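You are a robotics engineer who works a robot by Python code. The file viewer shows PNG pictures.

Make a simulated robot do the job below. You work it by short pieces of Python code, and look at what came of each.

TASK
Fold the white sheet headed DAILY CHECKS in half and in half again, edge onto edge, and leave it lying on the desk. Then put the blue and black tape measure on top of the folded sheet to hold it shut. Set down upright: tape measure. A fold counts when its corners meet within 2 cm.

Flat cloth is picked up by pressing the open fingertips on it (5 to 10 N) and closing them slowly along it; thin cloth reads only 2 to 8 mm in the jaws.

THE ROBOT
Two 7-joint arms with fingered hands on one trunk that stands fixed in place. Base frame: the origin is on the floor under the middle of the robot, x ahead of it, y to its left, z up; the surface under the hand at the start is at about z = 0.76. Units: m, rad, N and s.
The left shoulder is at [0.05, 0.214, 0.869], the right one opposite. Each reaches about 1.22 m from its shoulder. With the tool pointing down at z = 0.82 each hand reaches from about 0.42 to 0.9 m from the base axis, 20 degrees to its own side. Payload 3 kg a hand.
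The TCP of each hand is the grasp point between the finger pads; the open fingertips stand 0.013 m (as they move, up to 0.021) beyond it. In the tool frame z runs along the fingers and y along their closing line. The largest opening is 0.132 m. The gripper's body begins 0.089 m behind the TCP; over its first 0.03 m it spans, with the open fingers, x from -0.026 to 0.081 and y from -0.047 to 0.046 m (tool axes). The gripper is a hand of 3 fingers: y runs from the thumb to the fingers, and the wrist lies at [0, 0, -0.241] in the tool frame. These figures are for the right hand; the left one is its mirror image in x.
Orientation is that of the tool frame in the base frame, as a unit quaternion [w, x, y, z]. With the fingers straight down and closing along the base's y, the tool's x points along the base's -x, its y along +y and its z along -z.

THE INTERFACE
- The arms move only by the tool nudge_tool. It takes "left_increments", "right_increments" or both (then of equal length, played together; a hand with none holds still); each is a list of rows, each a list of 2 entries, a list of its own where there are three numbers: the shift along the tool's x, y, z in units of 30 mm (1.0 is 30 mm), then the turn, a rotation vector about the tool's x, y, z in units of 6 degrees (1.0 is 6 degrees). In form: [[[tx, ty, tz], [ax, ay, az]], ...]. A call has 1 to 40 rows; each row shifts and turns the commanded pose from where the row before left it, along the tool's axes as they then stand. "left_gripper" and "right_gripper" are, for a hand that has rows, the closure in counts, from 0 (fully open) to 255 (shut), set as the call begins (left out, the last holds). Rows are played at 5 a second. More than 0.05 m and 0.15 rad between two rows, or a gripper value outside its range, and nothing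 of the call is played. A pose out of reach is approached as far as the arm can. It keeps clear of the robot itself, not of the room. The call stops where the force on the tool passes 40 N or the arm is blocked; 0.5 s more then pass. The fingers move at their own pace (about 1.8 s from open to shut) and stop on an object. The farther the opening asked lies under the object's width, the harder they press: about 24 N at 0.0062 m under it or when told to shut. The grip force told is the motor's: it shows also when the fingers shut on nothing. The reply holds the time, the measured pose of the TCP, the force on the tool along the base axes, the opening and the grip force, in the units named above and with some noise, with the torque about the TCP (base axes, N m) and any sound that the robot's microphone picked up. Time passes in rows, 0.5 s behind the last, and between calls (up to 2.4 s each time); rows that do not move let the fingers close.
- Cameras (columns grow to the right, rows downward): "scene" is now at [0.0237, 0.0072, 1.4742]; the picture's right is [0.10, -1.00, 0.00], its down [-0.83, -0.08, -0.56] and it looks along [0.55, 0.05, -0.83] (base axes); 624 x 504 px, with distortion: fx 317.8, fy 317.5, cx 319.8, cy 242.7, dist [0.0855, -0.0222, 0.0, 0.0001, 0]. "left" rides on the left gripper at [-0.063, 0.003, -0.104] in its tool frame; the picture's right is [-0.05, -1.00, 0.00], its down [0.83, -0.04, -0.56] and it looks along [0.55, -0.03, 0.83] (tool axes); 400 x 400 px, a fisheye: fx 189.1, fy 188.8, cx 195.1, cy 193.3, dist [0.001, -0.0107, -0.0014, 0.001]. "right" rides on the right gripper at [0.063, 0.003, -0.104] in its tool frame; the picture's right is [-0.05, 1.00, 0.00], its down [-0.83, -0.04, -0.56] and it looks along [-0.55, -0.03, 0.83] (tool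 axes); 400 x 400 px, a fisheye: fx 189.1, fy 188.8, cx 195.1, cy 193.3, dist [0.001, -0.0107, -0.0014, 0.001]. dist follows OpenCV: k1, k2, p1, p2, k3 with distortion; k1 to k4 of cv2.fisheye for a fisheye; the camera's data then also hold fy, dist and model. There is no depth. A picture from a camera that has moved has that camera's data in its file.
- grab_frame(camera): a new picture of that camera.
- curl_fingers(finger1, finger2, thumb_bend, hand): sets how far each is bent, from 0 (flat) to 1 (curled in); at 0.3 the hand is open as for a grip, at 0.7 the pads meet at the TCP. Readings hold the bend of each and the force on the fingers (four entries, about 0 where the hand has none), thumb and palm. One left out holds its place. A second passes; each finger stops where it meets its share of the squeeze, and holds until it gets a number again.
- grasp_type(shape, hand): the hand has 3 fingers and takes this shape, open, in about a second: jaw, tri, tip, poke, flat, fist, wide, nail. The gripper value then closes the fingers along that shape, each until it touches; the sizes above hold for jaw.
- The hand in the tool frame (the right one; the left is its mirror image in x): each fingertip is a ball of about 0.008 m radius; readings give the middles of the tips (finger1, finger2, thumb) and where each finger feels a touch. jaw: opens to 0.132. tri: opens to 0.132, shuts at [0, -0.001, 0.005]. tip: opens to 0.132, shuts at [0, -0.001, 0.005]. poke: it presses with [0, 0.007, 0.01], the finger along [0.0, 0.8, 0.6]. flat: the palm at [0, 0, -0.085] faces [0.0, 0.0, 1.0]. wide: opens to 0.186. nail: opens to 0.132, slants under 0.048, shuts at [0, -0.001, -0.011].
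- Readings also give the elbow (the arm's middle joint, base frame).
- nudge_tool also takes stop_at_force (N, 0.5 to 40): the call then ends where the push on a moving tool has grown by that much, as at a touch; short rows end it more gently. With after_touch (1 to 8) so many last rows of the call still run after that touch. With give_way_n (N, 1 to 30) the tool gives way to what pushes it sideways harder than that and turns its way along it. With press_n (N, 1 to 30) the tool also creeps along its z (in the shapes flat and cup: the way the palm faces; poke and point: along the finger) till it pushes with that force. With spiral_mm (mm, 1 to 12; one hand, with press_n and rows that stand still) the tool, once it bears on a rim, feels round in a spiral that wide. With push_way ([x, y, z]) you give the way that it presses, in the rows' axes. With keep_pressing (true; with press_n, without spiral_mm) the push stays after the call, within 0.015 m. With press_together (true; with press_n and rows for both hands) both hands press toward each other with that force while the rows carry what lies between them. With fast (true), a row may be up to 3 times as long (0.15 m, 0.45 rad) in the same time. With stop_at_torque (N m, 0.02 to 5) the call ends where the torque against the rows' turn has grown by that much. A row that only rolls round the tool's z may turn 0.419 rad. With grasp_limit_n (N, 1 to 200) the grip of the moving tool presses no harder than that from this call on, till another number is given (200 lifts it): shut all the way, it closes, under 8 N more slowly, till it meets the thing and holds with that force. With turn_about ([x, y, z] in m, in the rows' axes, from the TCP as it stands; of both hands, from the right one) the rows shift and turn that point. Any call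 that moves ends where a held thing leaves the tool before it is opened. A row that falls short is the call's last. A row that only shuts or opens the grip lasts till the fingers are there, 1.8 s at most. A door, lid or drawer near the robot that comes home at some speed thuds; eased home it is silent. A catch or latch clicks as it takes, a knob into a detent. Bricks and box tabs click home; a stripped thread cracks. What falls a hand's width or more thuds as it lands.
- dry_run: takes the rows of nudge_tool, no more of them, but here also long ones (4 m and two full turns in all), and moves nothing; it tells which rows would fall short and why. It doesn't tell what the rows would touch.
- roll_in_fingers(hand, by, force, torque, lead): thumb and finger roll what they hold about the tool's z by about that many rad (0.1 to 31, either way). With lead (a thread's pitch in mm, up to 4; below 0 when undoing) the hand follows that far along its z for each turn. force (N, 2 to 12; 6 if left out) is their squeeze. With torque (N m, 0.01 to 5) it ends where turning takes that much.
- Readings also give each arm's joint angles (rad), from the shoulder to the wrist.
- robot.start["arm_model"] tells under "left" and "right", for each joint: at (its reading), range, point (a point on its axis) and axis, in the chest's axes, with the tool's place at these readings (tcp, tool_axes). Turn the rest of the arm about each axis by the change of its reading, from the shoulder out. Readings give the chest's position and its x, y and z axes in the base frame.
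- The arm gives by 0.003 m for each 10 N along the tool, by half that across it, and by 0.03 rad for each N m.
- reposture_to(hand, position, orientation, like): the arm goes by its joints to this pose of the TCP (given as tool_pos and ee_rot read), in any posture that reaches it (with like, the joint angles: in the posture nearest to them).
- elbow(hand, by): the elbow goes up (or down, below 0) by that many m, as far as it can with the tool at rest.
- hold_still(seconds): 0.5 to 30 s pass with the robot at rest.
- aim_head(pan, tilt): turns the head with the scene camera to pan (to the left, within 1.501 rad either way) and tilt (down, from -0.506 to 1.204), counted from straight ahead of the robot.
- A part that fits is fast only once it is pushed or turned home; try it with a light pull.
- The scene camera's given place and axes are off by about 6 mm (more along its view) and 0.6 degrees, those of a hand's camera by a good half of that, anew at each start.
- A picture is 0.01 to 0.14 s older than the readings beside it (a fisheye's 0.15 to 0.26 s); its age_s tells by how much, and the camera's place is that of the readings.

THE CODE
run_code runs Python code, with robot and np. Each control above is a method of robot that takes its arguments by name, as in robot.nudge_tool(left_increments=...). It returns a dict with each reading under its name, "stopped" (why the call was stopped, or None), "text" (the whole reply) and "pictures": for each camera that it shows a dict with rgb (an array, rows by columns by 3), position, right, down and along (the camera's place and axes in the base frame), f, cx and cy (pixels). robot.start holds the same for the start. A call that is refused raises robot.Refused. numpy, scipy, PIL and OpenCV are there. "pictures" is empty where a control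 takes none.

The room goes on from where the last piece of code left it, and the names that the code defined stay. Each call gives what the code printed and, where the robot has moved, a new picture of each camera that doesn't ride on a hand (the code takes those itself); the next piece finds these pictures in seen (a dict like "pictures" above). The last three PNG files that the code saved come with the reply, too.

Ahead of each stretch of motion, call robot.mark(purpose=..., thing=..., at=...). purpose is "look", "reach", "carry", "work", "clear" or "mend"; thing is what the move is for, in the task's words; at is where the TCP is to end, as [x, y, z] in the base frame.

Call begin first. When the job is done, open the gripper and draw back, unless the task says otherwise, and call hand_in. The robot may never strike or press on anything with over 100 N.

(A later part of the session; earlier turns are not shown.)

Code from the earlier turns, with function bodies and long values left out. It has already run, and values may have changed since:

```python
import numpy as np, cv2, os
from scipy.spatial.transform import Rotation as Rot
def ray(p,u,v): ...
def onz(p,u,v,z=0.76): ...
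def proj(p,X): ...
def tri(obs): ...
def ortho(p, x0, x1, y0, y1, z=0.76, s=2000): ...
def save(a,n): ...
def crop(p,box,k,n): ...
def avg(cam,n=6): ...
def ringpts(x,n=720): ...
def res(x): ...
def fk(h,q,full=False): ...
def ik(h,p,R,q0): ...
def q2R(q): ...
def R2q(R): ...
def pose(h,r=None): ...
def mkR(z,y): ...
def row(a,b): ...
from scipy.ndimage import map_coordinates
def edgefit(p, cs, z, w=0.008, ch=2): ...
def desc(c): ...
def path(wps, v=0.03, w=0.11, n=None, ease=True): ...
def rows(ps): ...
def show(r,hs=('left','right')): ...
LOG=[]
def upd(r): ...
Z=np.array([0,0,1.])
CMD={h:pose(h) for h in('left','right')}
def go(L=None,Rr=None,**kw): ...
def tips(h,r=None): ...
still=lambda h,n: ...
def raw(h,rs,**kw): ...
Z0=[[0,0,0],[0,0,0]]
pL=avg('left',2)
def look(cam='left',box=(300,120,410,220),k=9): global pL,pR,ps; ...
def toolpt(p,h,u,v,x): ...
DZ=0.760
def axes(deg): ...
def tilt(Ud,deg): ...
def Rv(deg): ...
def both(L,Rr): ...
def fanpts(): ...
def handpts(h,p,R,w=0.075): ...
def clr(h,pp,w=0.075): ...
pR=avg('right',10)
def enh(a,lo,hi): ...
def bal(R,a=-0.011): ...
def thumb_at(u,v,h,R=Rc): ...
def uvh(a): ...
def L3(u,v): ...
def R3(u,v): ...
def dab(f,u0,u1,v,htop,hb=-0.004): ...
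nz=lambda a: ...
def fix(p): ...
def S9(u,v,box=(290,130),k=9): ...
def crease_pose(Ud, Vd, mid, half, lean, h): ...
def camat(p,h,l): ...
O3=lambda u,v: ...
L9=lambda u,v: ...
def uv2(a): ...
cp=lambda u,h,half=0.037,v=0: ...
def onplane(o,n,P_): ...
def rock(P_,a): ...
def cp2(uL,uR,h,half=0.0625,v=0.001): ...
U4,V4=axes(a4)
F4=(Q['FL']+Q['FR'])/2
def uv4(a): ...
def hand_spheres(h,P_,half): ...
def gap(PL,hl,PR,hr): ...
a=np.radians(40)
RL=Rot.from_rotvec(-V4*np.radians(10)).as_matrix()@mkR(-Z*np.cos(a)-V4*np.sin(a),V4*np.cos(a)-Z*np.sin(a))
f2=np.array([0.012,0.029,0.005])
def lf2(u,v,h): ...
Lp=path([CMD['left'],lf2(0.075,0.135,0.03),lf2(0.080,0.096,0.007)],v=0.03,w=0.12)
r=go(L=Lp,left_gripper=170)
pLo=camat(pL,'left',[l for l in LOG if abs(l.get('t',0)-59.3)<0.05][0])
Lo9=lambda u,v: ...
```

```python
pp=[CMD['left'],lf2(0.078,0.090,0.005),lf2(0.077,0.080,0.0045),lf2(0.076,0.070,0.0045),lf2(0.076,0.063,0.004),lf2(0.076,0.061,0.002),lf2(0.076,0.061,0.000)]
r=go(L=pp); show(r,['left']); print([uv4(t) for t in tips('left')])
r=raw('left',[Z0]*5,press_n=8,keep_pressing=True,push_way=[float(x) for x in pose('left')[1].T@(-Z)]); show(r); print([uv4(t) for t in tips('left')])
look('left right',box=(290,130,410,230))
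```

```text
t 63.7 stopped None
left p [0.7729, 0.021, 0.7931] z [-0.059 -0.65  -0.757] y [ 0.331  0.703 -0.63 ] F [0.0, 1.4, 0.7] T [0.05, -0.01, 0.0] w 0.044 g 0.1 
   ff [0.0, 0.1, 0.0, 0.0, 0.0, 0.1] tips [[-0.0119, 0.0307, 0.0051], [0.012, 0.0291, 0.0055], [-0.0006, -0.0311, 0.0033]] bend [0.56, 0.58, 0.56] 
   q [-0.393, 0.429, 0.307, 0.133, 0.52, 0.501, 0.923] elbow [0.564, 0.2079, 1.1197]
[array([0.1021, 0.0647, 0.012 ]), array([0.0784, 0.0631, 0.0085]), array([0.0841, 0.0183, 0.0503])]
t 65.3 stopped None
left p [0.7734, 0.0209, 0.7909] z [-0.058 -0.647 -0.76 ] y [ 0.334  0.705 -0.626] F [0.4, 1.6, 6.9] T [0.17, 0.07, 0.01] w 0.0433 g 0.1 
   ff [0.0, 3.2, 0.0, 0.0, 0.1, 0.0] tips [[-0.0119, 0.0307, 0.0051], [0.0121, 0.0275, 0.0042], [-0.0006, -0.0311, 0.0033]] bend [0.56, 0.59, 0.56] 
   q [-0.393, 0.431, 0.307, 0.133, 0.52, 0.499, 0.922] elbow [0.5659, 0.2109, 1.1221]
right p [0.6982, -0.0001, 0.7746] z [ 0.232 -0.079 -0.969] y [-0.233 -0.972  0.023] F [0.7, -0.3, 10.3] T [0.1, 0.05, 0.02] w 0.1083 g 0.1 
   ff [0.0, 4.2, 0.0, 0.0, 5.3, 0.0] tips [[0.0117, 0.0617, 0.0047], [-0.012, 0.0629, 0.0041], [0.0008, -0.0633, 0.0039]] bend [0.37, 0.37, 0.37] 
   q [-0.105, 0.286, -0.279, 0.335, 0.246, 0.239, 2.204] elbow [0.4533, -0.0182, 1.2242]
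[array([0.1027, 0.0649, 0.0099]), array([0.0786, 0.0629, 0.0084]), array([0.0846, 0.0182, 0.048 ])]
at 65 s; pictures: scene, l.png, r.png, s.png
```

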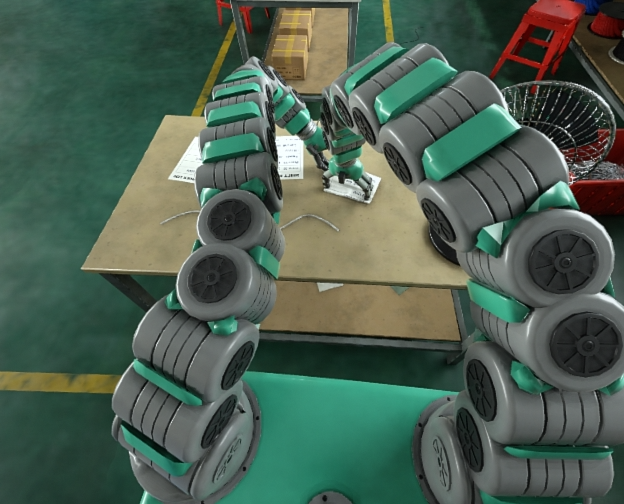

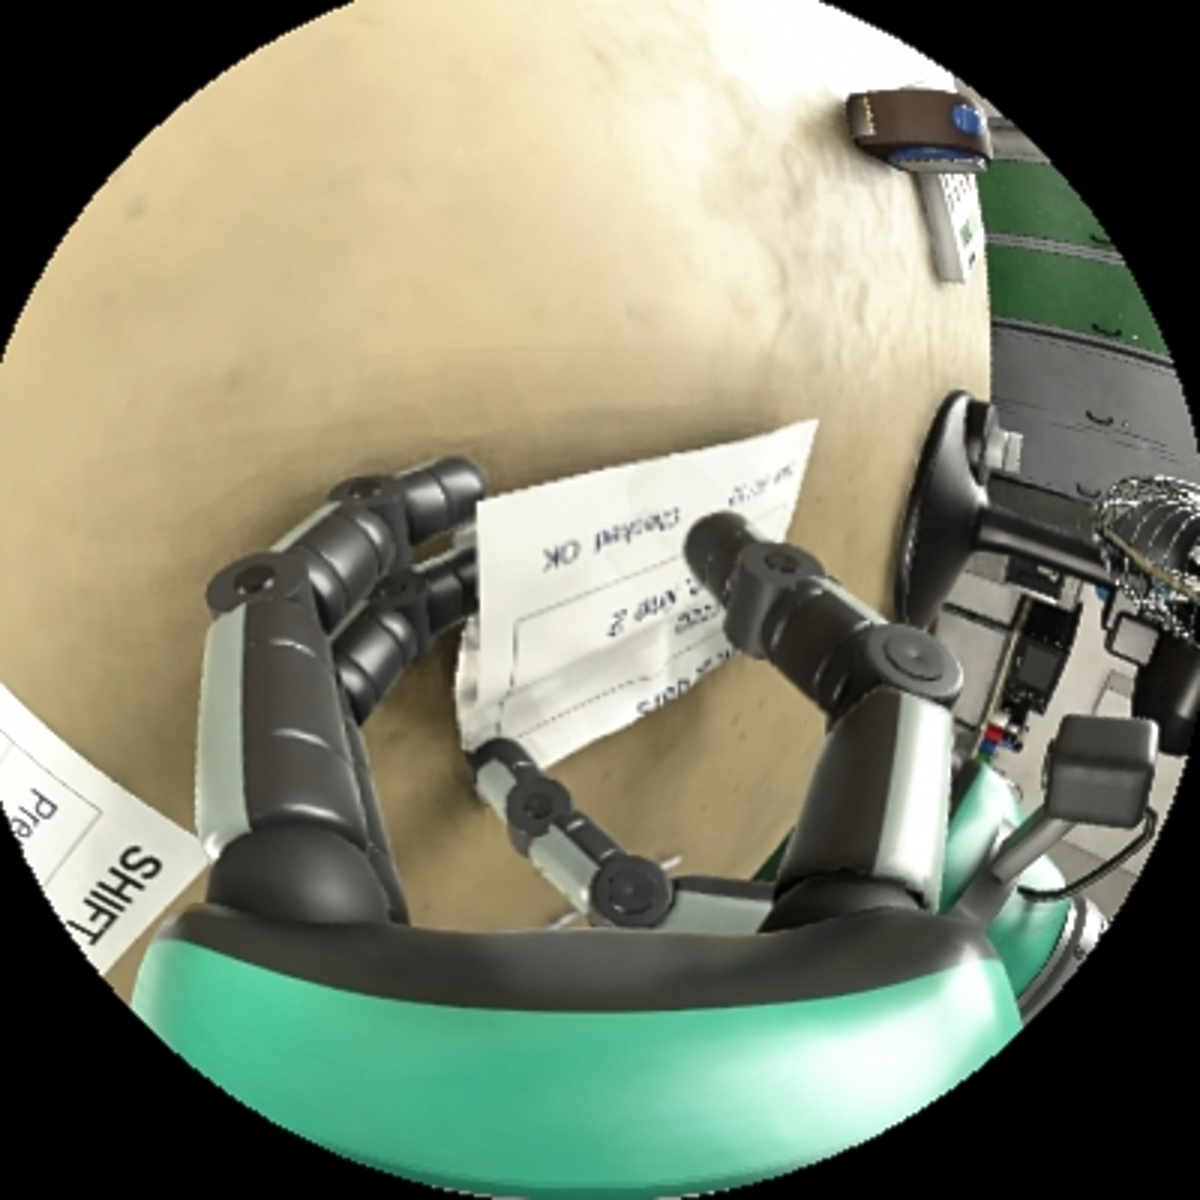

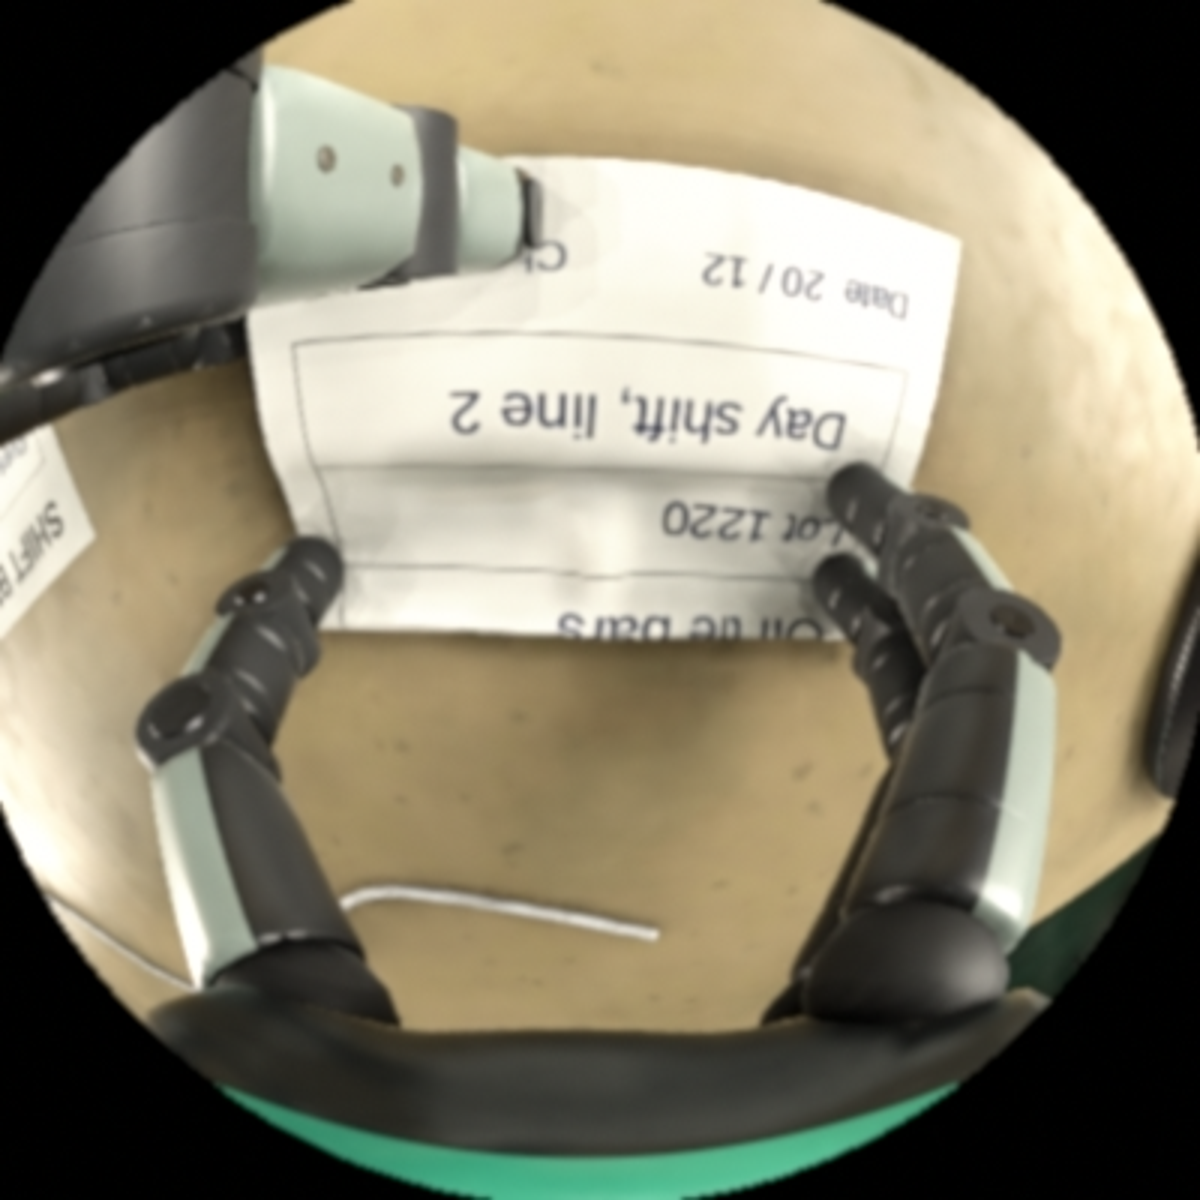

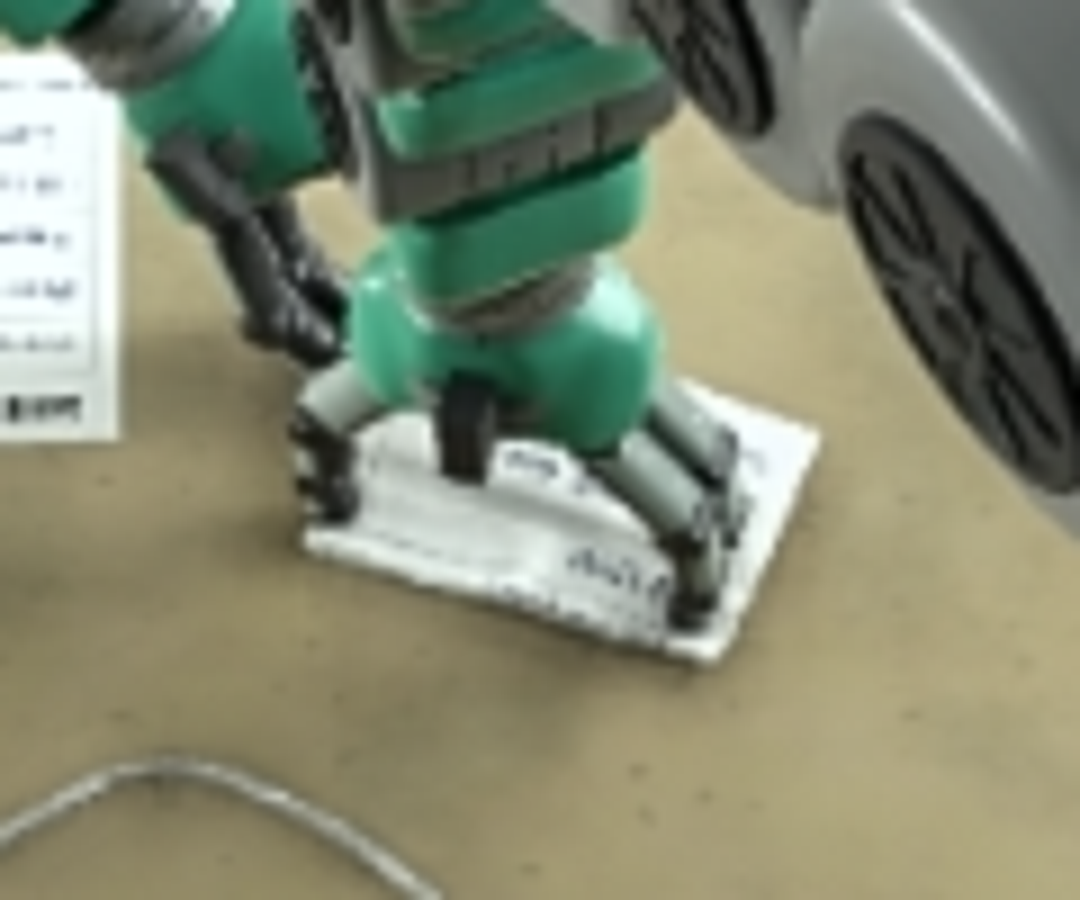

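```python
def crease_profile(p,z=0.763):
    g=p['rgb'][:,:,2].astype(float); out=[]
    for v in(0.055,0.04,0.02,0.0,-0.02,-0.04,-0.05):
        us=np.arange(-0.03,0.035,0.00025); X=F4+np.outer(us,U4)+V4*v; X[:,2]=z
        val=np.mean([map_coordinates(g,proj(p,X+V4*dv)[:,::-1].T,order=1) for dv in np.linspace(-.004,.004,9)],0)
        lo=val[:20].mean(); hi=np.percentile(val,85); k=np.argmax(val>lo+(hi-lo)*0.35)
        from scipy.ndimage import gaussian_filter1d as gf
        d=val-gf(val,8); j=k+50+np.argmin(d[k+50:k+110])
        out.append((v,round(us[k],4),round(us[j],4),round(us[j]-us[k],4)))
    return out
for o in crease_profile(pR): print(o)
save(np.hstack([cv2.resize(pL['rgb'][150:280,130:220],None,fx=8,fy=8,interpolation=cv2.INTER_CUBIC)]),'l.png')
```

```text
(0.055, np.float64(-0.0017), np.float64(0.0158), np.float64(0.0175))
(0.04, np.float64(-0.0015), np.float64(0.0158), np.float64(0.0173))
(0.02, np.float64(-0.0017), np.float64(0.0145), np.float64(0.0163))
(0.0, np.float64(-0.0022), np.float64(0.013), np.float64(0.0153))
(-0.02, np.float64(-0.0022), np.float64(0.0245), np.float64(0.0268))
(-0.04, np.float64(-0.001), np.float64(0.0135), np.float64(0.0145))
(-0.05, np.float64(0.0098), np.float64(0.0283), np.float64(0.0185))
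at 65 s; pictures: l.png
```

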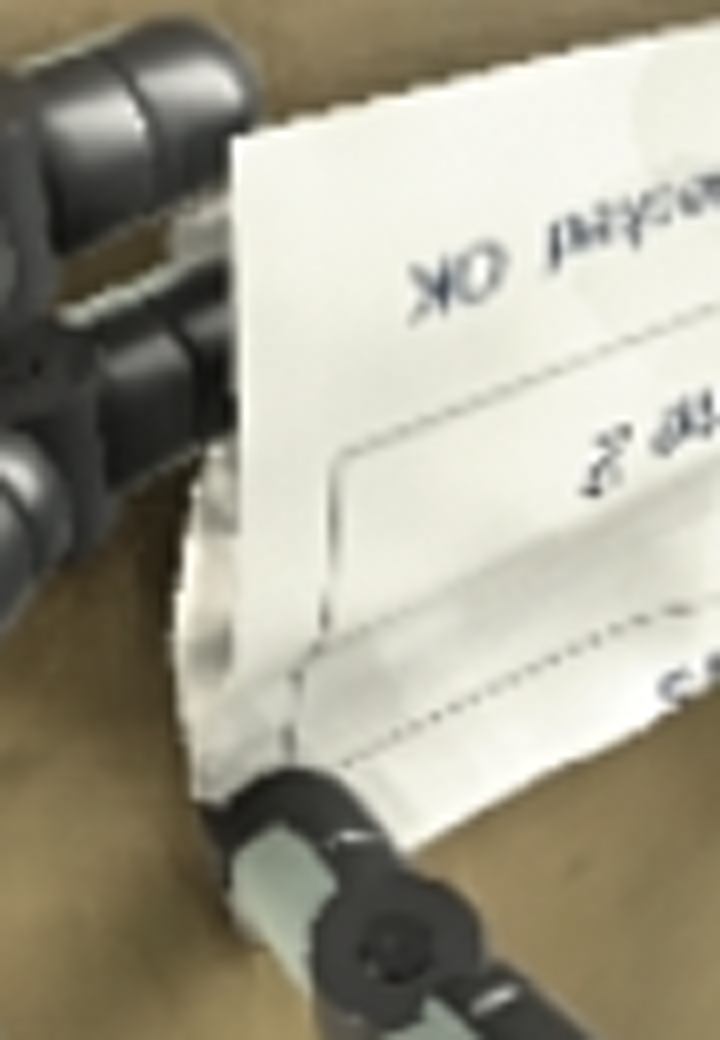

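```python
print('BL',[uv4(onz(pL,130+166/8-.5,150+222/8-.5,z)) for z in(0.761,0.765)])
pR1=pR
pp=[CMD['right']]+[rock(cp2(u,0.018,-0.0005),0.010) for u in(0.010,0.008,0.006,0.004,0.003)]
r=go(Rr=pp); show(r); print([uv4(t) for t in tips('right')],[uv4(t) for t in tips('left')])
look('left right',box=(290,130,410,230))
for o in crease_profile(pR): print(o)
print('BL',[uv4(onz(pL,130+166/8-.5,150+222/8-.5,z)) for z in(0.761,0.765)])
```

```text
BL [array([0.0889, 0.0624, 0.001 ]), array([0.0904, 0.0642, 0.005 ])]
t 66.8 stopped None
left p [0.7727, 0.021, 0.7915] z [-0.063 -0.648 -0.759] y [ 0.33   0.704 -0.629] F [-3.2, 0.3, 8.8] T [0.22, 0.11, 0.0] w 0.0437 g 0.1 
   ff [0.0, 3.9, 0.0, 0.1, 0.0, 0.0] tips [[-0.0119, 0.0307, 0.0051], [0.0124, 0.0287, 0.005], [-0.0006, -0.0311, 0.0033]] bend [0.56, 0.58, 0.56] 
   q [-0.393, 0.431, 0.305, 0.133, 0.518, 0.499, 0.927] elbow [0.5662, 0.2071, 1.1217]
right p [0.6955, 0.0028, 0.7753] z [ 0.233 -0.066 -0.97 ] y [-0.176 -0.984  0.025] F [-0.2, -0.7, 6.8] T [-0.06, 0.05, -0.08] w 0.1078 g 0.1 
   ff [0.1, 3.3, 0.0, 0.1, 2.9, 0.0] tips [[0.0117, 0.0617, 0.0047], [-0.0124, 0.0636, 0.0054], [-0.0005, -0.0636, 0.003]] bend [0.37, 0.37, 0.37] 
   q [-0.122, 0.283, -0.265, 0.342, 0.248, 0.232, 2.135] elbow [0.4548, -0.0197, 1.2233]
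[array([ 0.038 , -0.0558,  0.0151]), array([ 0.0153, -0.0607,  0.0087]), array([0.0102, 0.0669, 0.0107])] [array([0.1018, 0.0647, 0.0104]), array([0.0777, 0.0631, 0.0076]), array([0.084 , 0.0182, 0.0486])]
(0.055, np.float64(-0.0037), np.float64(0.0118), np.float64(0.0155))
(0.04, np.float64(-0.004), np.float64(0.0128), np.float64(0.0168))
(0.02, np.float64(-0.0042), np.float64(0.0125), np.float64(0.0168))
(0.0, np.float64(-0.004), np.float64(0.0118), np.float64(0.0158))
(-0.02, np.float64(-0.0035), np.float64(0.0238), np.float64(0.0273))
(-0.04, np.float64(-0.0022), np.float64(0.0133), np.float64(0.0155))
(-0.05, np.float64(-0.03), np.float64(-0.0045), np.float64(0.0255))
BL [array([0.0882, 0.0596, 0.001 ]), array([0.0897, 0.0614, 0.005 ])]
at 67 s; pictures: scene, l.png, r.png, s.png
```

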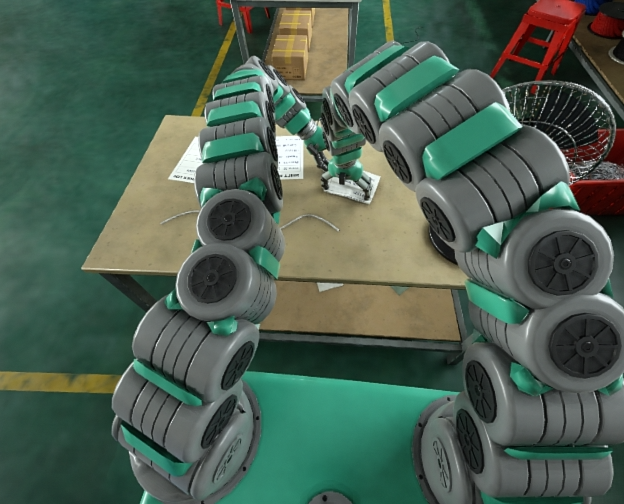

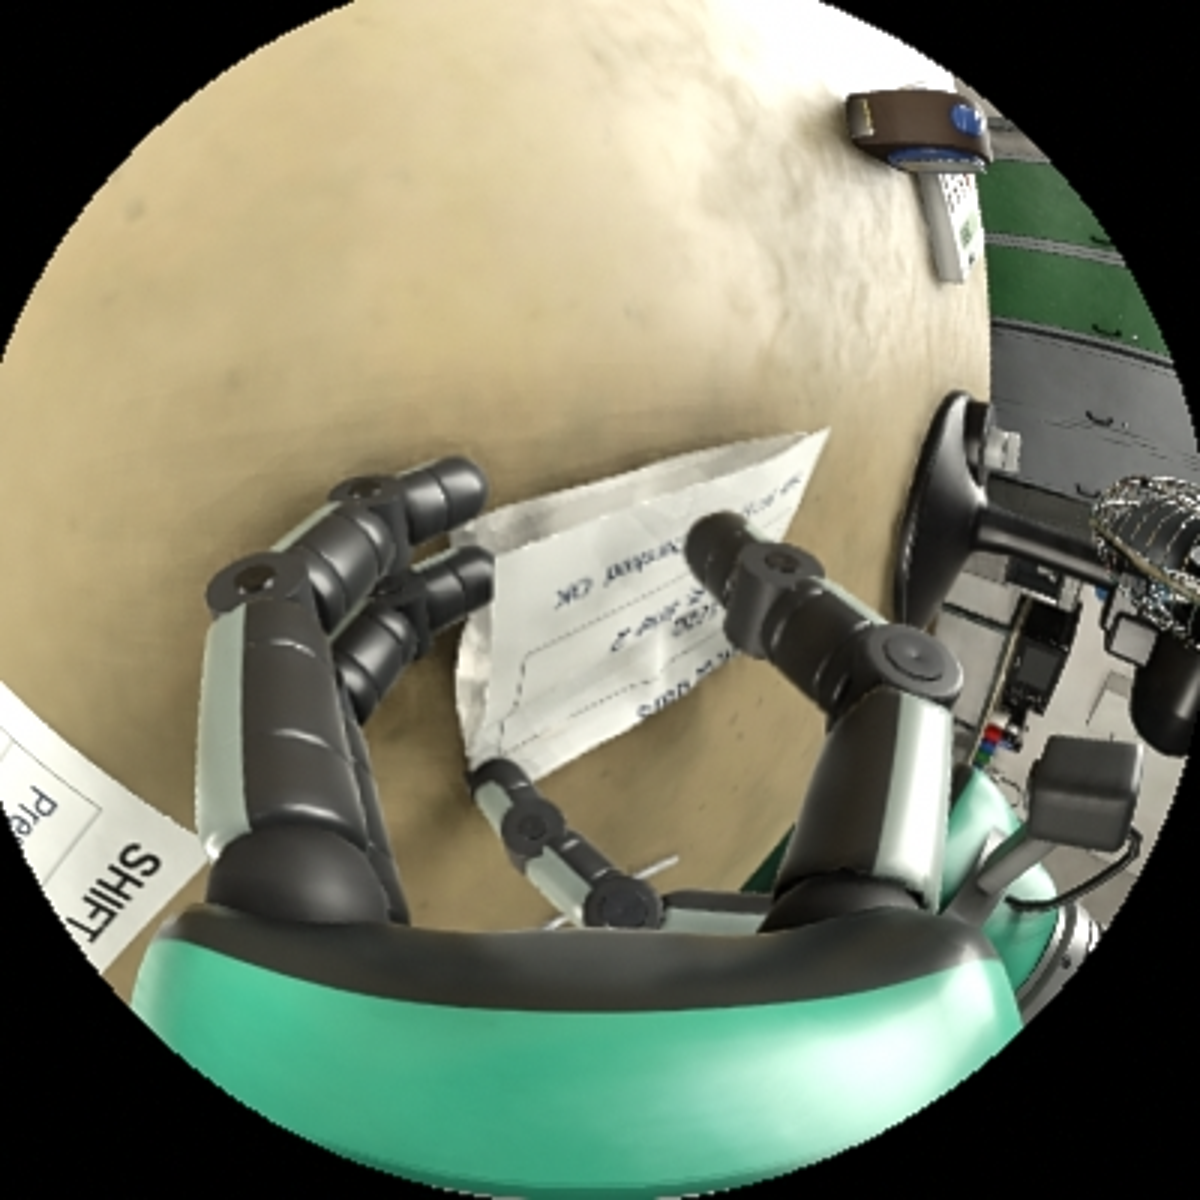

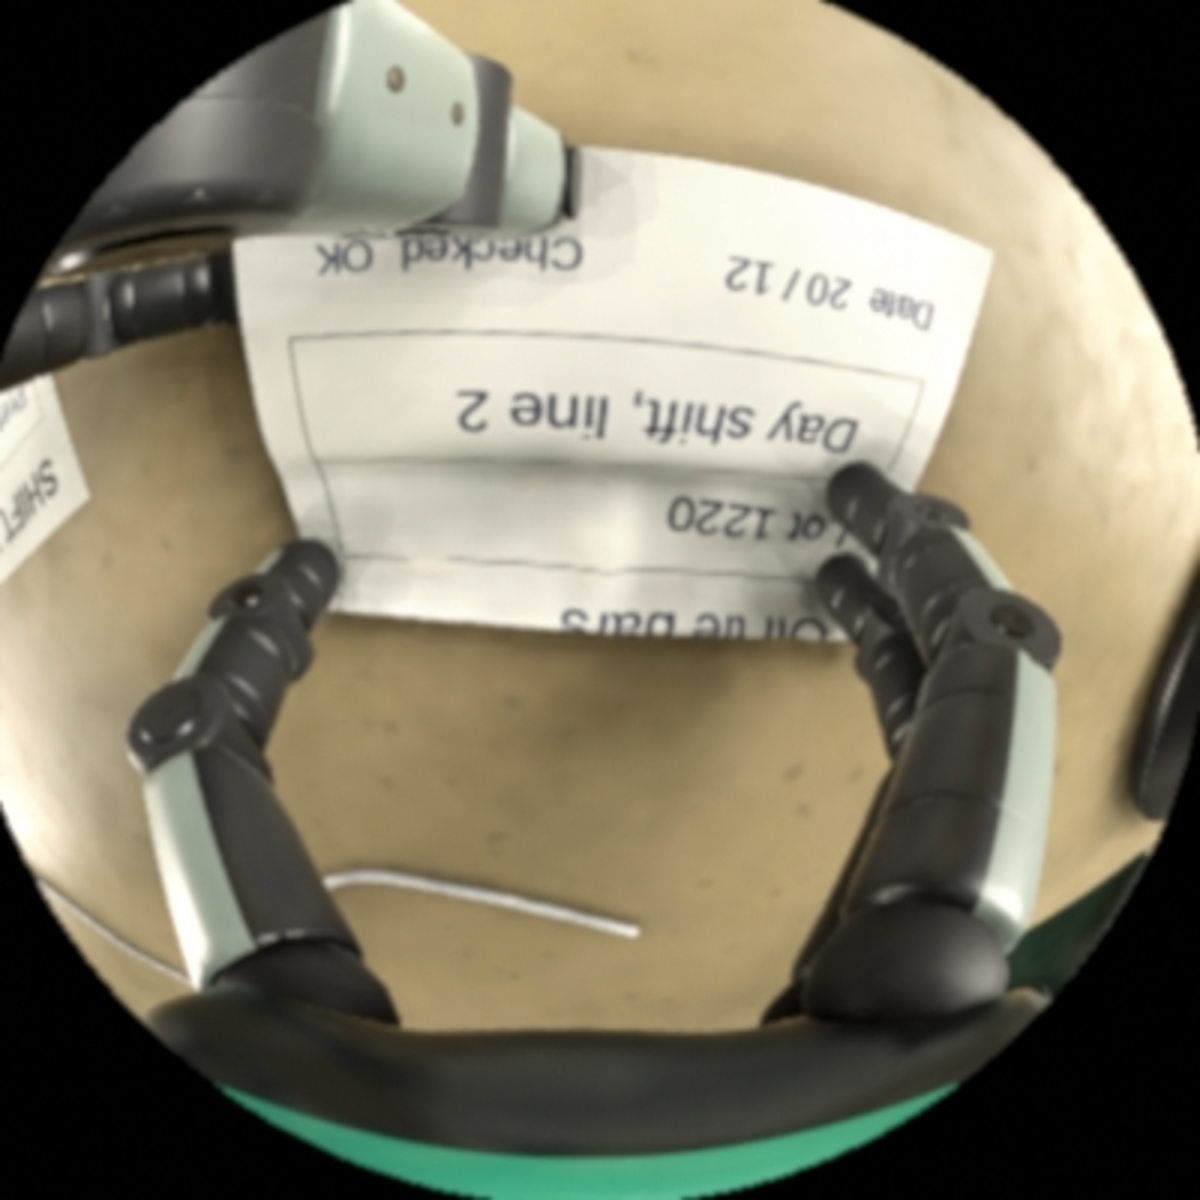

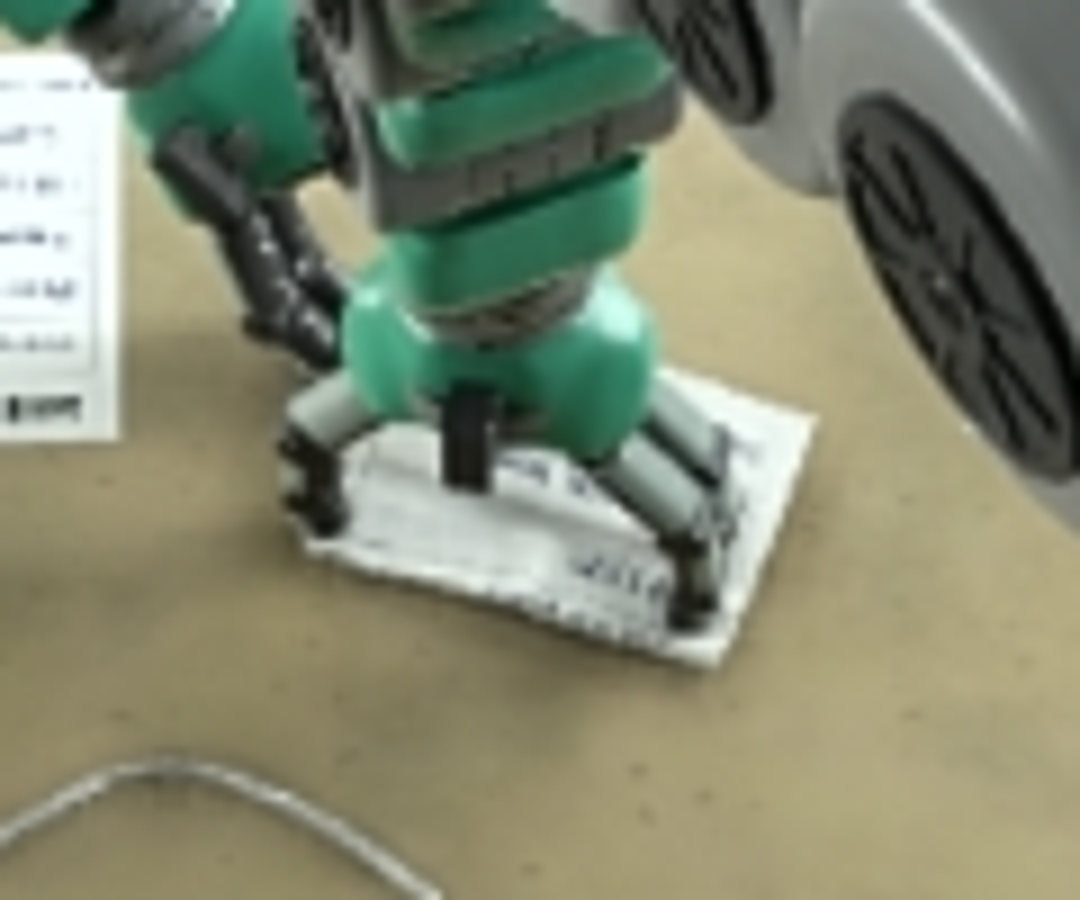

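```python
pp=[CMD['right']]+[rock(cp2(u,0.018,-0.0015),0.004) for u in(0.001,-0.002,-0.005,-0.007,-0.008)]
r=go(Rr=pp); show(r); print([uv4(t) for t in tips('right')],[uv4(t) for t in tips('left')])
look('left right',box=(290,130,410,230))
for o in crease_profile(pR): print(o)
```

```text
t 68.3 stopped None
left p [0.7714, 0.0202, 0.7931] z [-0.062 -0.65  -0.757] y [ 0.332  0.702 -0.63 ] F [-1.1, -1.8, 8.5] T [0.06, 0.07, 0.03] w 0.0448 g 0.0 
   ff [0.0, 1.8, 0.1, 0.0, 0.1, 0.0] tips [[-0.0119, 0.0307, 0.0051], [0.0123, 0.0313, 0.0051], [-0.0006, -0.0311, 0.0033]] bend [0.56, 0.56, 0.56] 
   q [-0.393, 0.429, 0.305, 0.134, 0.518, 0.499, 0.925] elbow [0.5657, 0.2087, 1.1239]
right p [0.6911, 0.0048, 0.7759] z [ 0.244 -0.047 -0.969] y [-0.094 -0.995  0.025] F [1.3, -1.3, 10.8] T [0.03, 0.04, -0.12] w 0.108 g 0.2 
   ff [0.1, 4.3, 0.0, 0.0, 5.0, 0.0] tips [[0.0117, 0.0617, 0.0047], [-0.0121, 0.0619, 0.0049], [0.0002, -0.0628, 0.0028]] bend [0.37, 0.37, 0.37] 
   q [-0.154, 0.278, -0.243, 0.356, 0.248, 0.216, 2.032] elbow [0.4489, -0.018, 1.2268]
[array([ 0.0381, -0.0533,  0.0158]), array([ 0.0157, -0.0584,  0.0097]), array([0.001 , 0.066 , 0.0117])] [array([0.1009, 0.0635, 0.012 ]), array([0.0772, 0.0639, 0.0074]), array([0.0829, 0.0171, 0.0503])]
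(0.055, np.float64(-0.0092), np.float64(0.0058), np.float64(0.015))
(0.04, np.float64(-0.0085), np.float64(0.0075), np.float64(0.016))
(0.02, np.float64(-0.0075), np.float64(0.009), np.float64(0.0165))
(0.0, np.float64(-0.006), np.float64(0.0093), np.float64(0.0153))
(-0.02, np.float64(-0.0047), np.float64(0.0223), np.float64(0.027))
(-0.04, np.float64(-0.0032), np.float64(0.0128), np.float64(0.016))
(-0.05, np.float64(-0.0025), np.float64(0.0133), np.float64(0.0158))
at 69 s; pictures: scene, l.png, r.png, s.png
```

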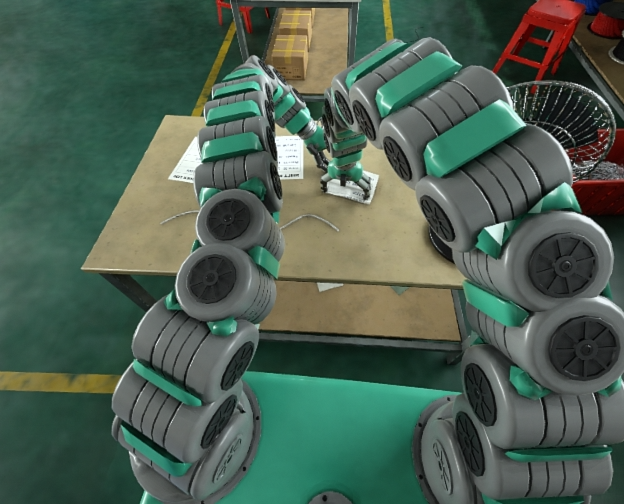

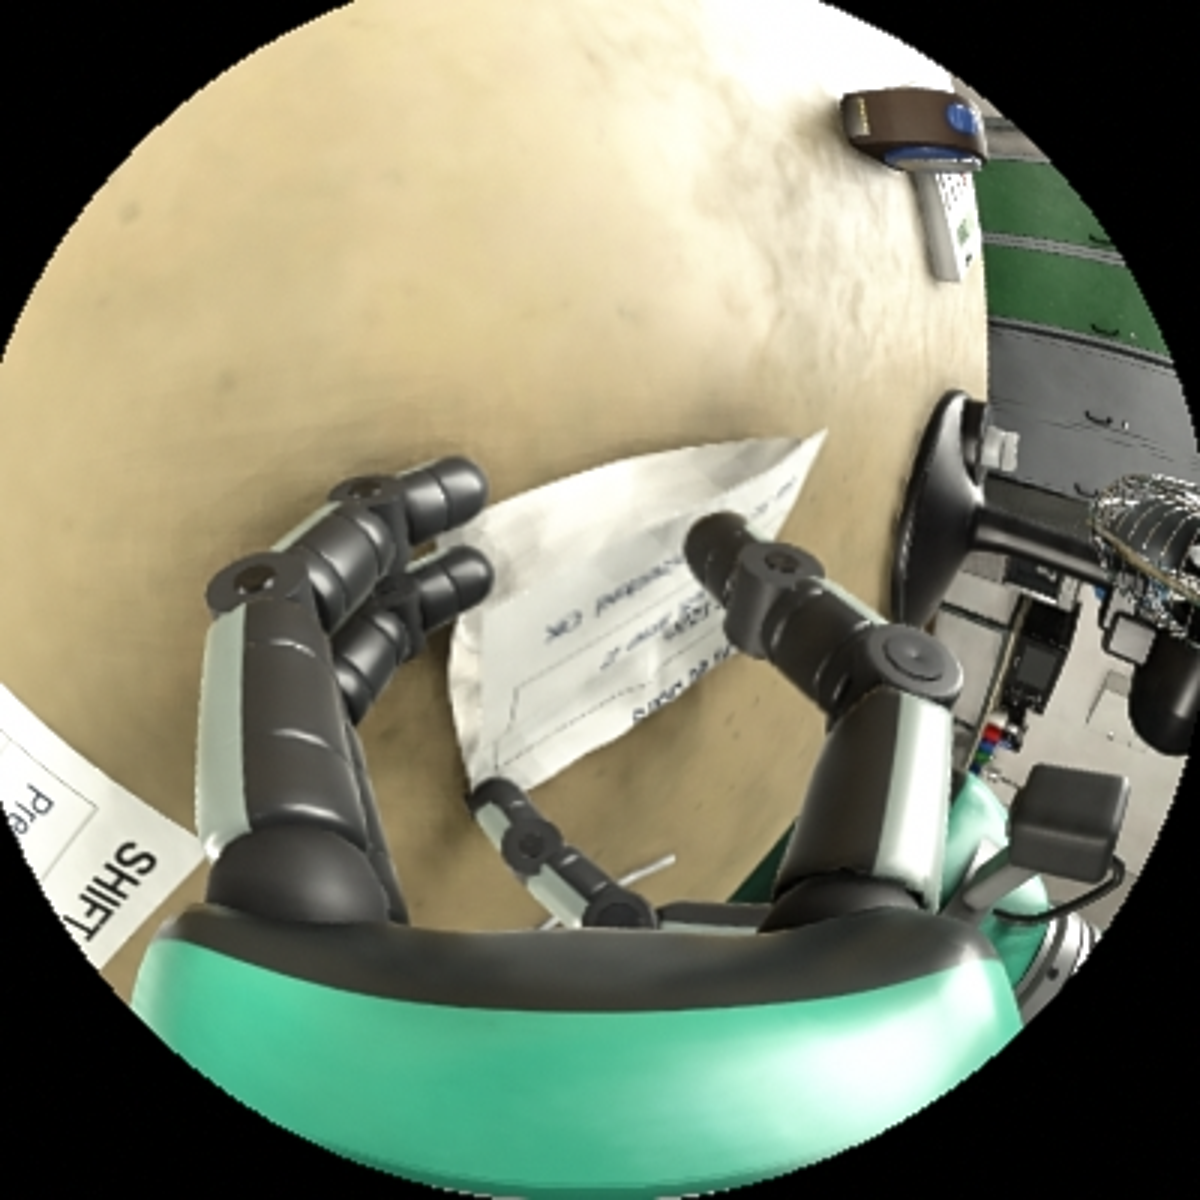

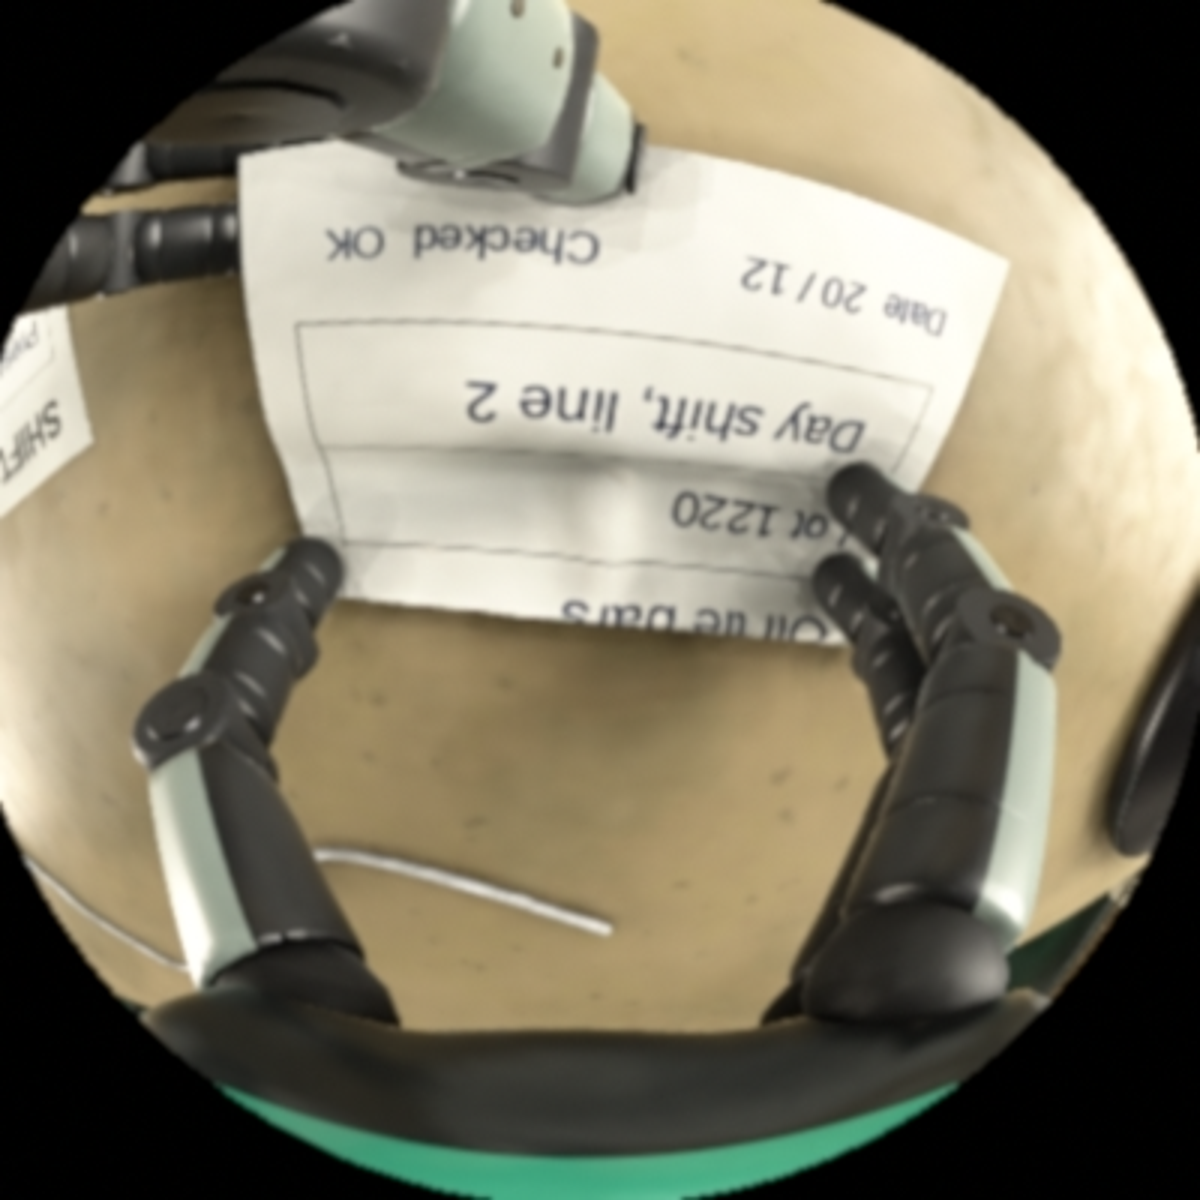

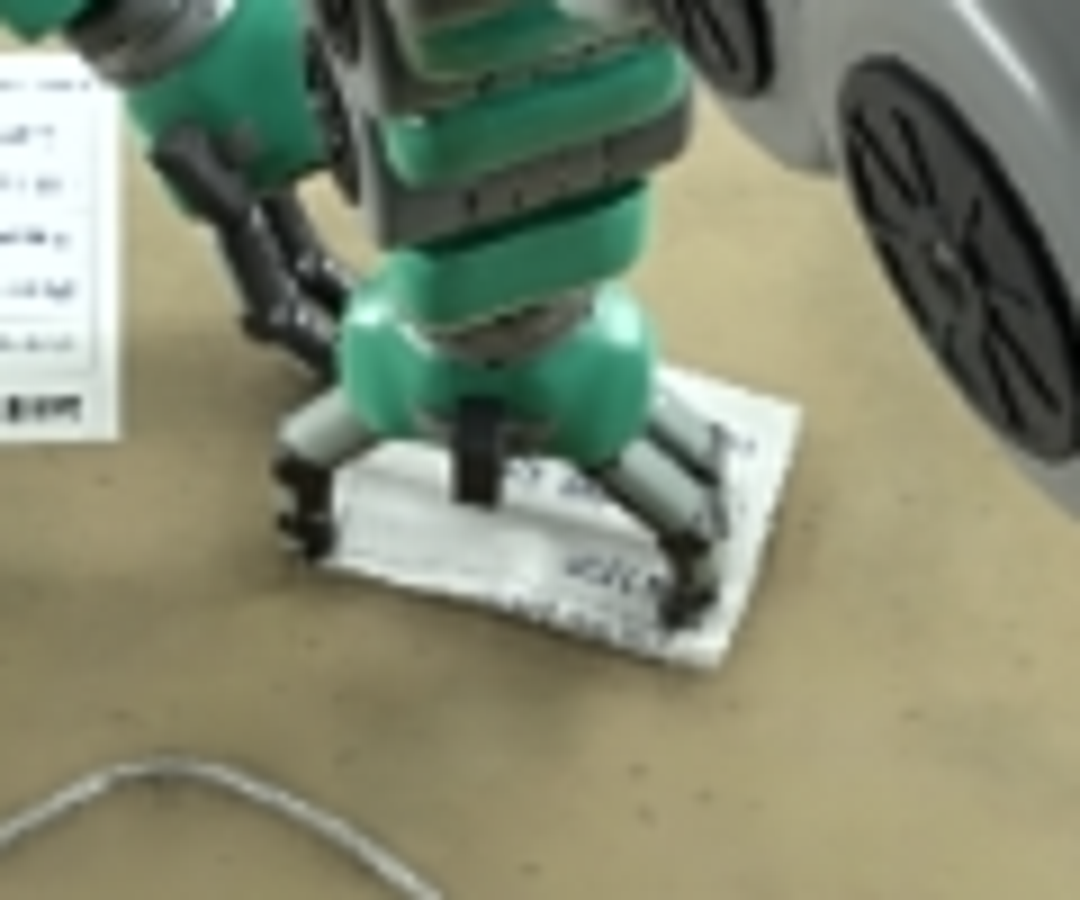

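```python
CMD['left']=pose('left'); p0,R0=CMD['left']
a=np.radians(25); Rs=Rot.from_rotvec([0,-0.1,0]).as_matrix()@mkR((0,-np.sin(a),-np.cos(a)),(0,np.cos(a),-np.sin(a)))
Lp=[CMD['left'],(p0+Z*0.004,R0)]+path([(p0+Z*0.007+V4*0.002,R0),(p0+Z*0.010+V4*0.035,R0),(np.array([0.79,0.15,0.835]),Rs)],v=0.025)
print(robot.dry_run(left_increments=rows(Lp))['text'])
robot.mark(purpose='clear',thing='white sheet headed DAILY CHECKS',at=[0.79,0.15,0.835])
r=go(L=Lp); show(r); look('left right',box=(290,130,410,230))
for o in crease_profile(pR): print(o)
```

```text
every row is in reach
left fingertips at the last pose, as now bent (base frame): [[0.805, 0.176, 0.814], [0.781, 0.177, 0.813], [0.79, 0.121, 0.841]]
t 71.0 stopped None
left p [0.7904, 0.1514, 0.8324] z [ 0.096 -0.428 -0.899] y [ 0.048  0.904 -0.425] F [-0.4, 0.0, -0.1] T [0.0, 0.0, -0.03] w 0.0446 g 0.0 
   ff [0.0, 0.1, 0.1, 0.0, 0.1, 0.0] tips [[-0.0119, 0.0307, 0.0051], [0.0121, 0.0299, 0.0053], [-0.0006, -0.0311, 0.0033]] bend [0.56, 0.57, 0.56] 
   q [-0.304, 0.358, 0.305, 0.176, 0.185, 0.433, 1.248] elbow [0.5366, 0.2605, 1.1977]
right p [0.6911, 0.005, 0.7756] z [ 0.242 -0.049 -0.969] y [-0.092 -0.995  0.027] F [0.7, -0.8, 9.9] T [-0.02, 0.08, -0.09] w 0.1077 g 0.1 
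   ff [0.0, 4.1, 0.1, 0.1, 4.3, 0.0] tips [[0.0117, 0.0617, 0.0047], [-0.0121, 0.0619, 0.0049], [0.0002, -0.0628, 0.0028]] bend [0.37, 0.37, 0.37] 
   q [-0.154, 0.279, -0.243, 0.356, 0.248, 0.216, 2.032] elbow [0.4497, -0.0204, 1.227]
(0.055, np.float64(-0.0085), np.float64(0.0065), np.float64(0.015))
(0.04, np.float64(-0.0075), np.float64(0.0083), np.float64(0.0158))
(0.02, np.float64(-0.006), np.float64(0.0103), np.float64(0.0163))
(0.0, np.float64(-0.004), np.float64(0.0113), np.float64(0.0153))
(-0.02, np.float64(-0.0025), np.float64(0.0243), np.float64(0.0268))
(-0.04, np.float64(-0.0007), np.float64(0.0258), np.float64(0.0265))
(-0.05, np.float64(0.0008), np.float64(0.0155), np.float64(0.0148))
at 71 s; pictures: scene, l.png, r.png, s.png
```

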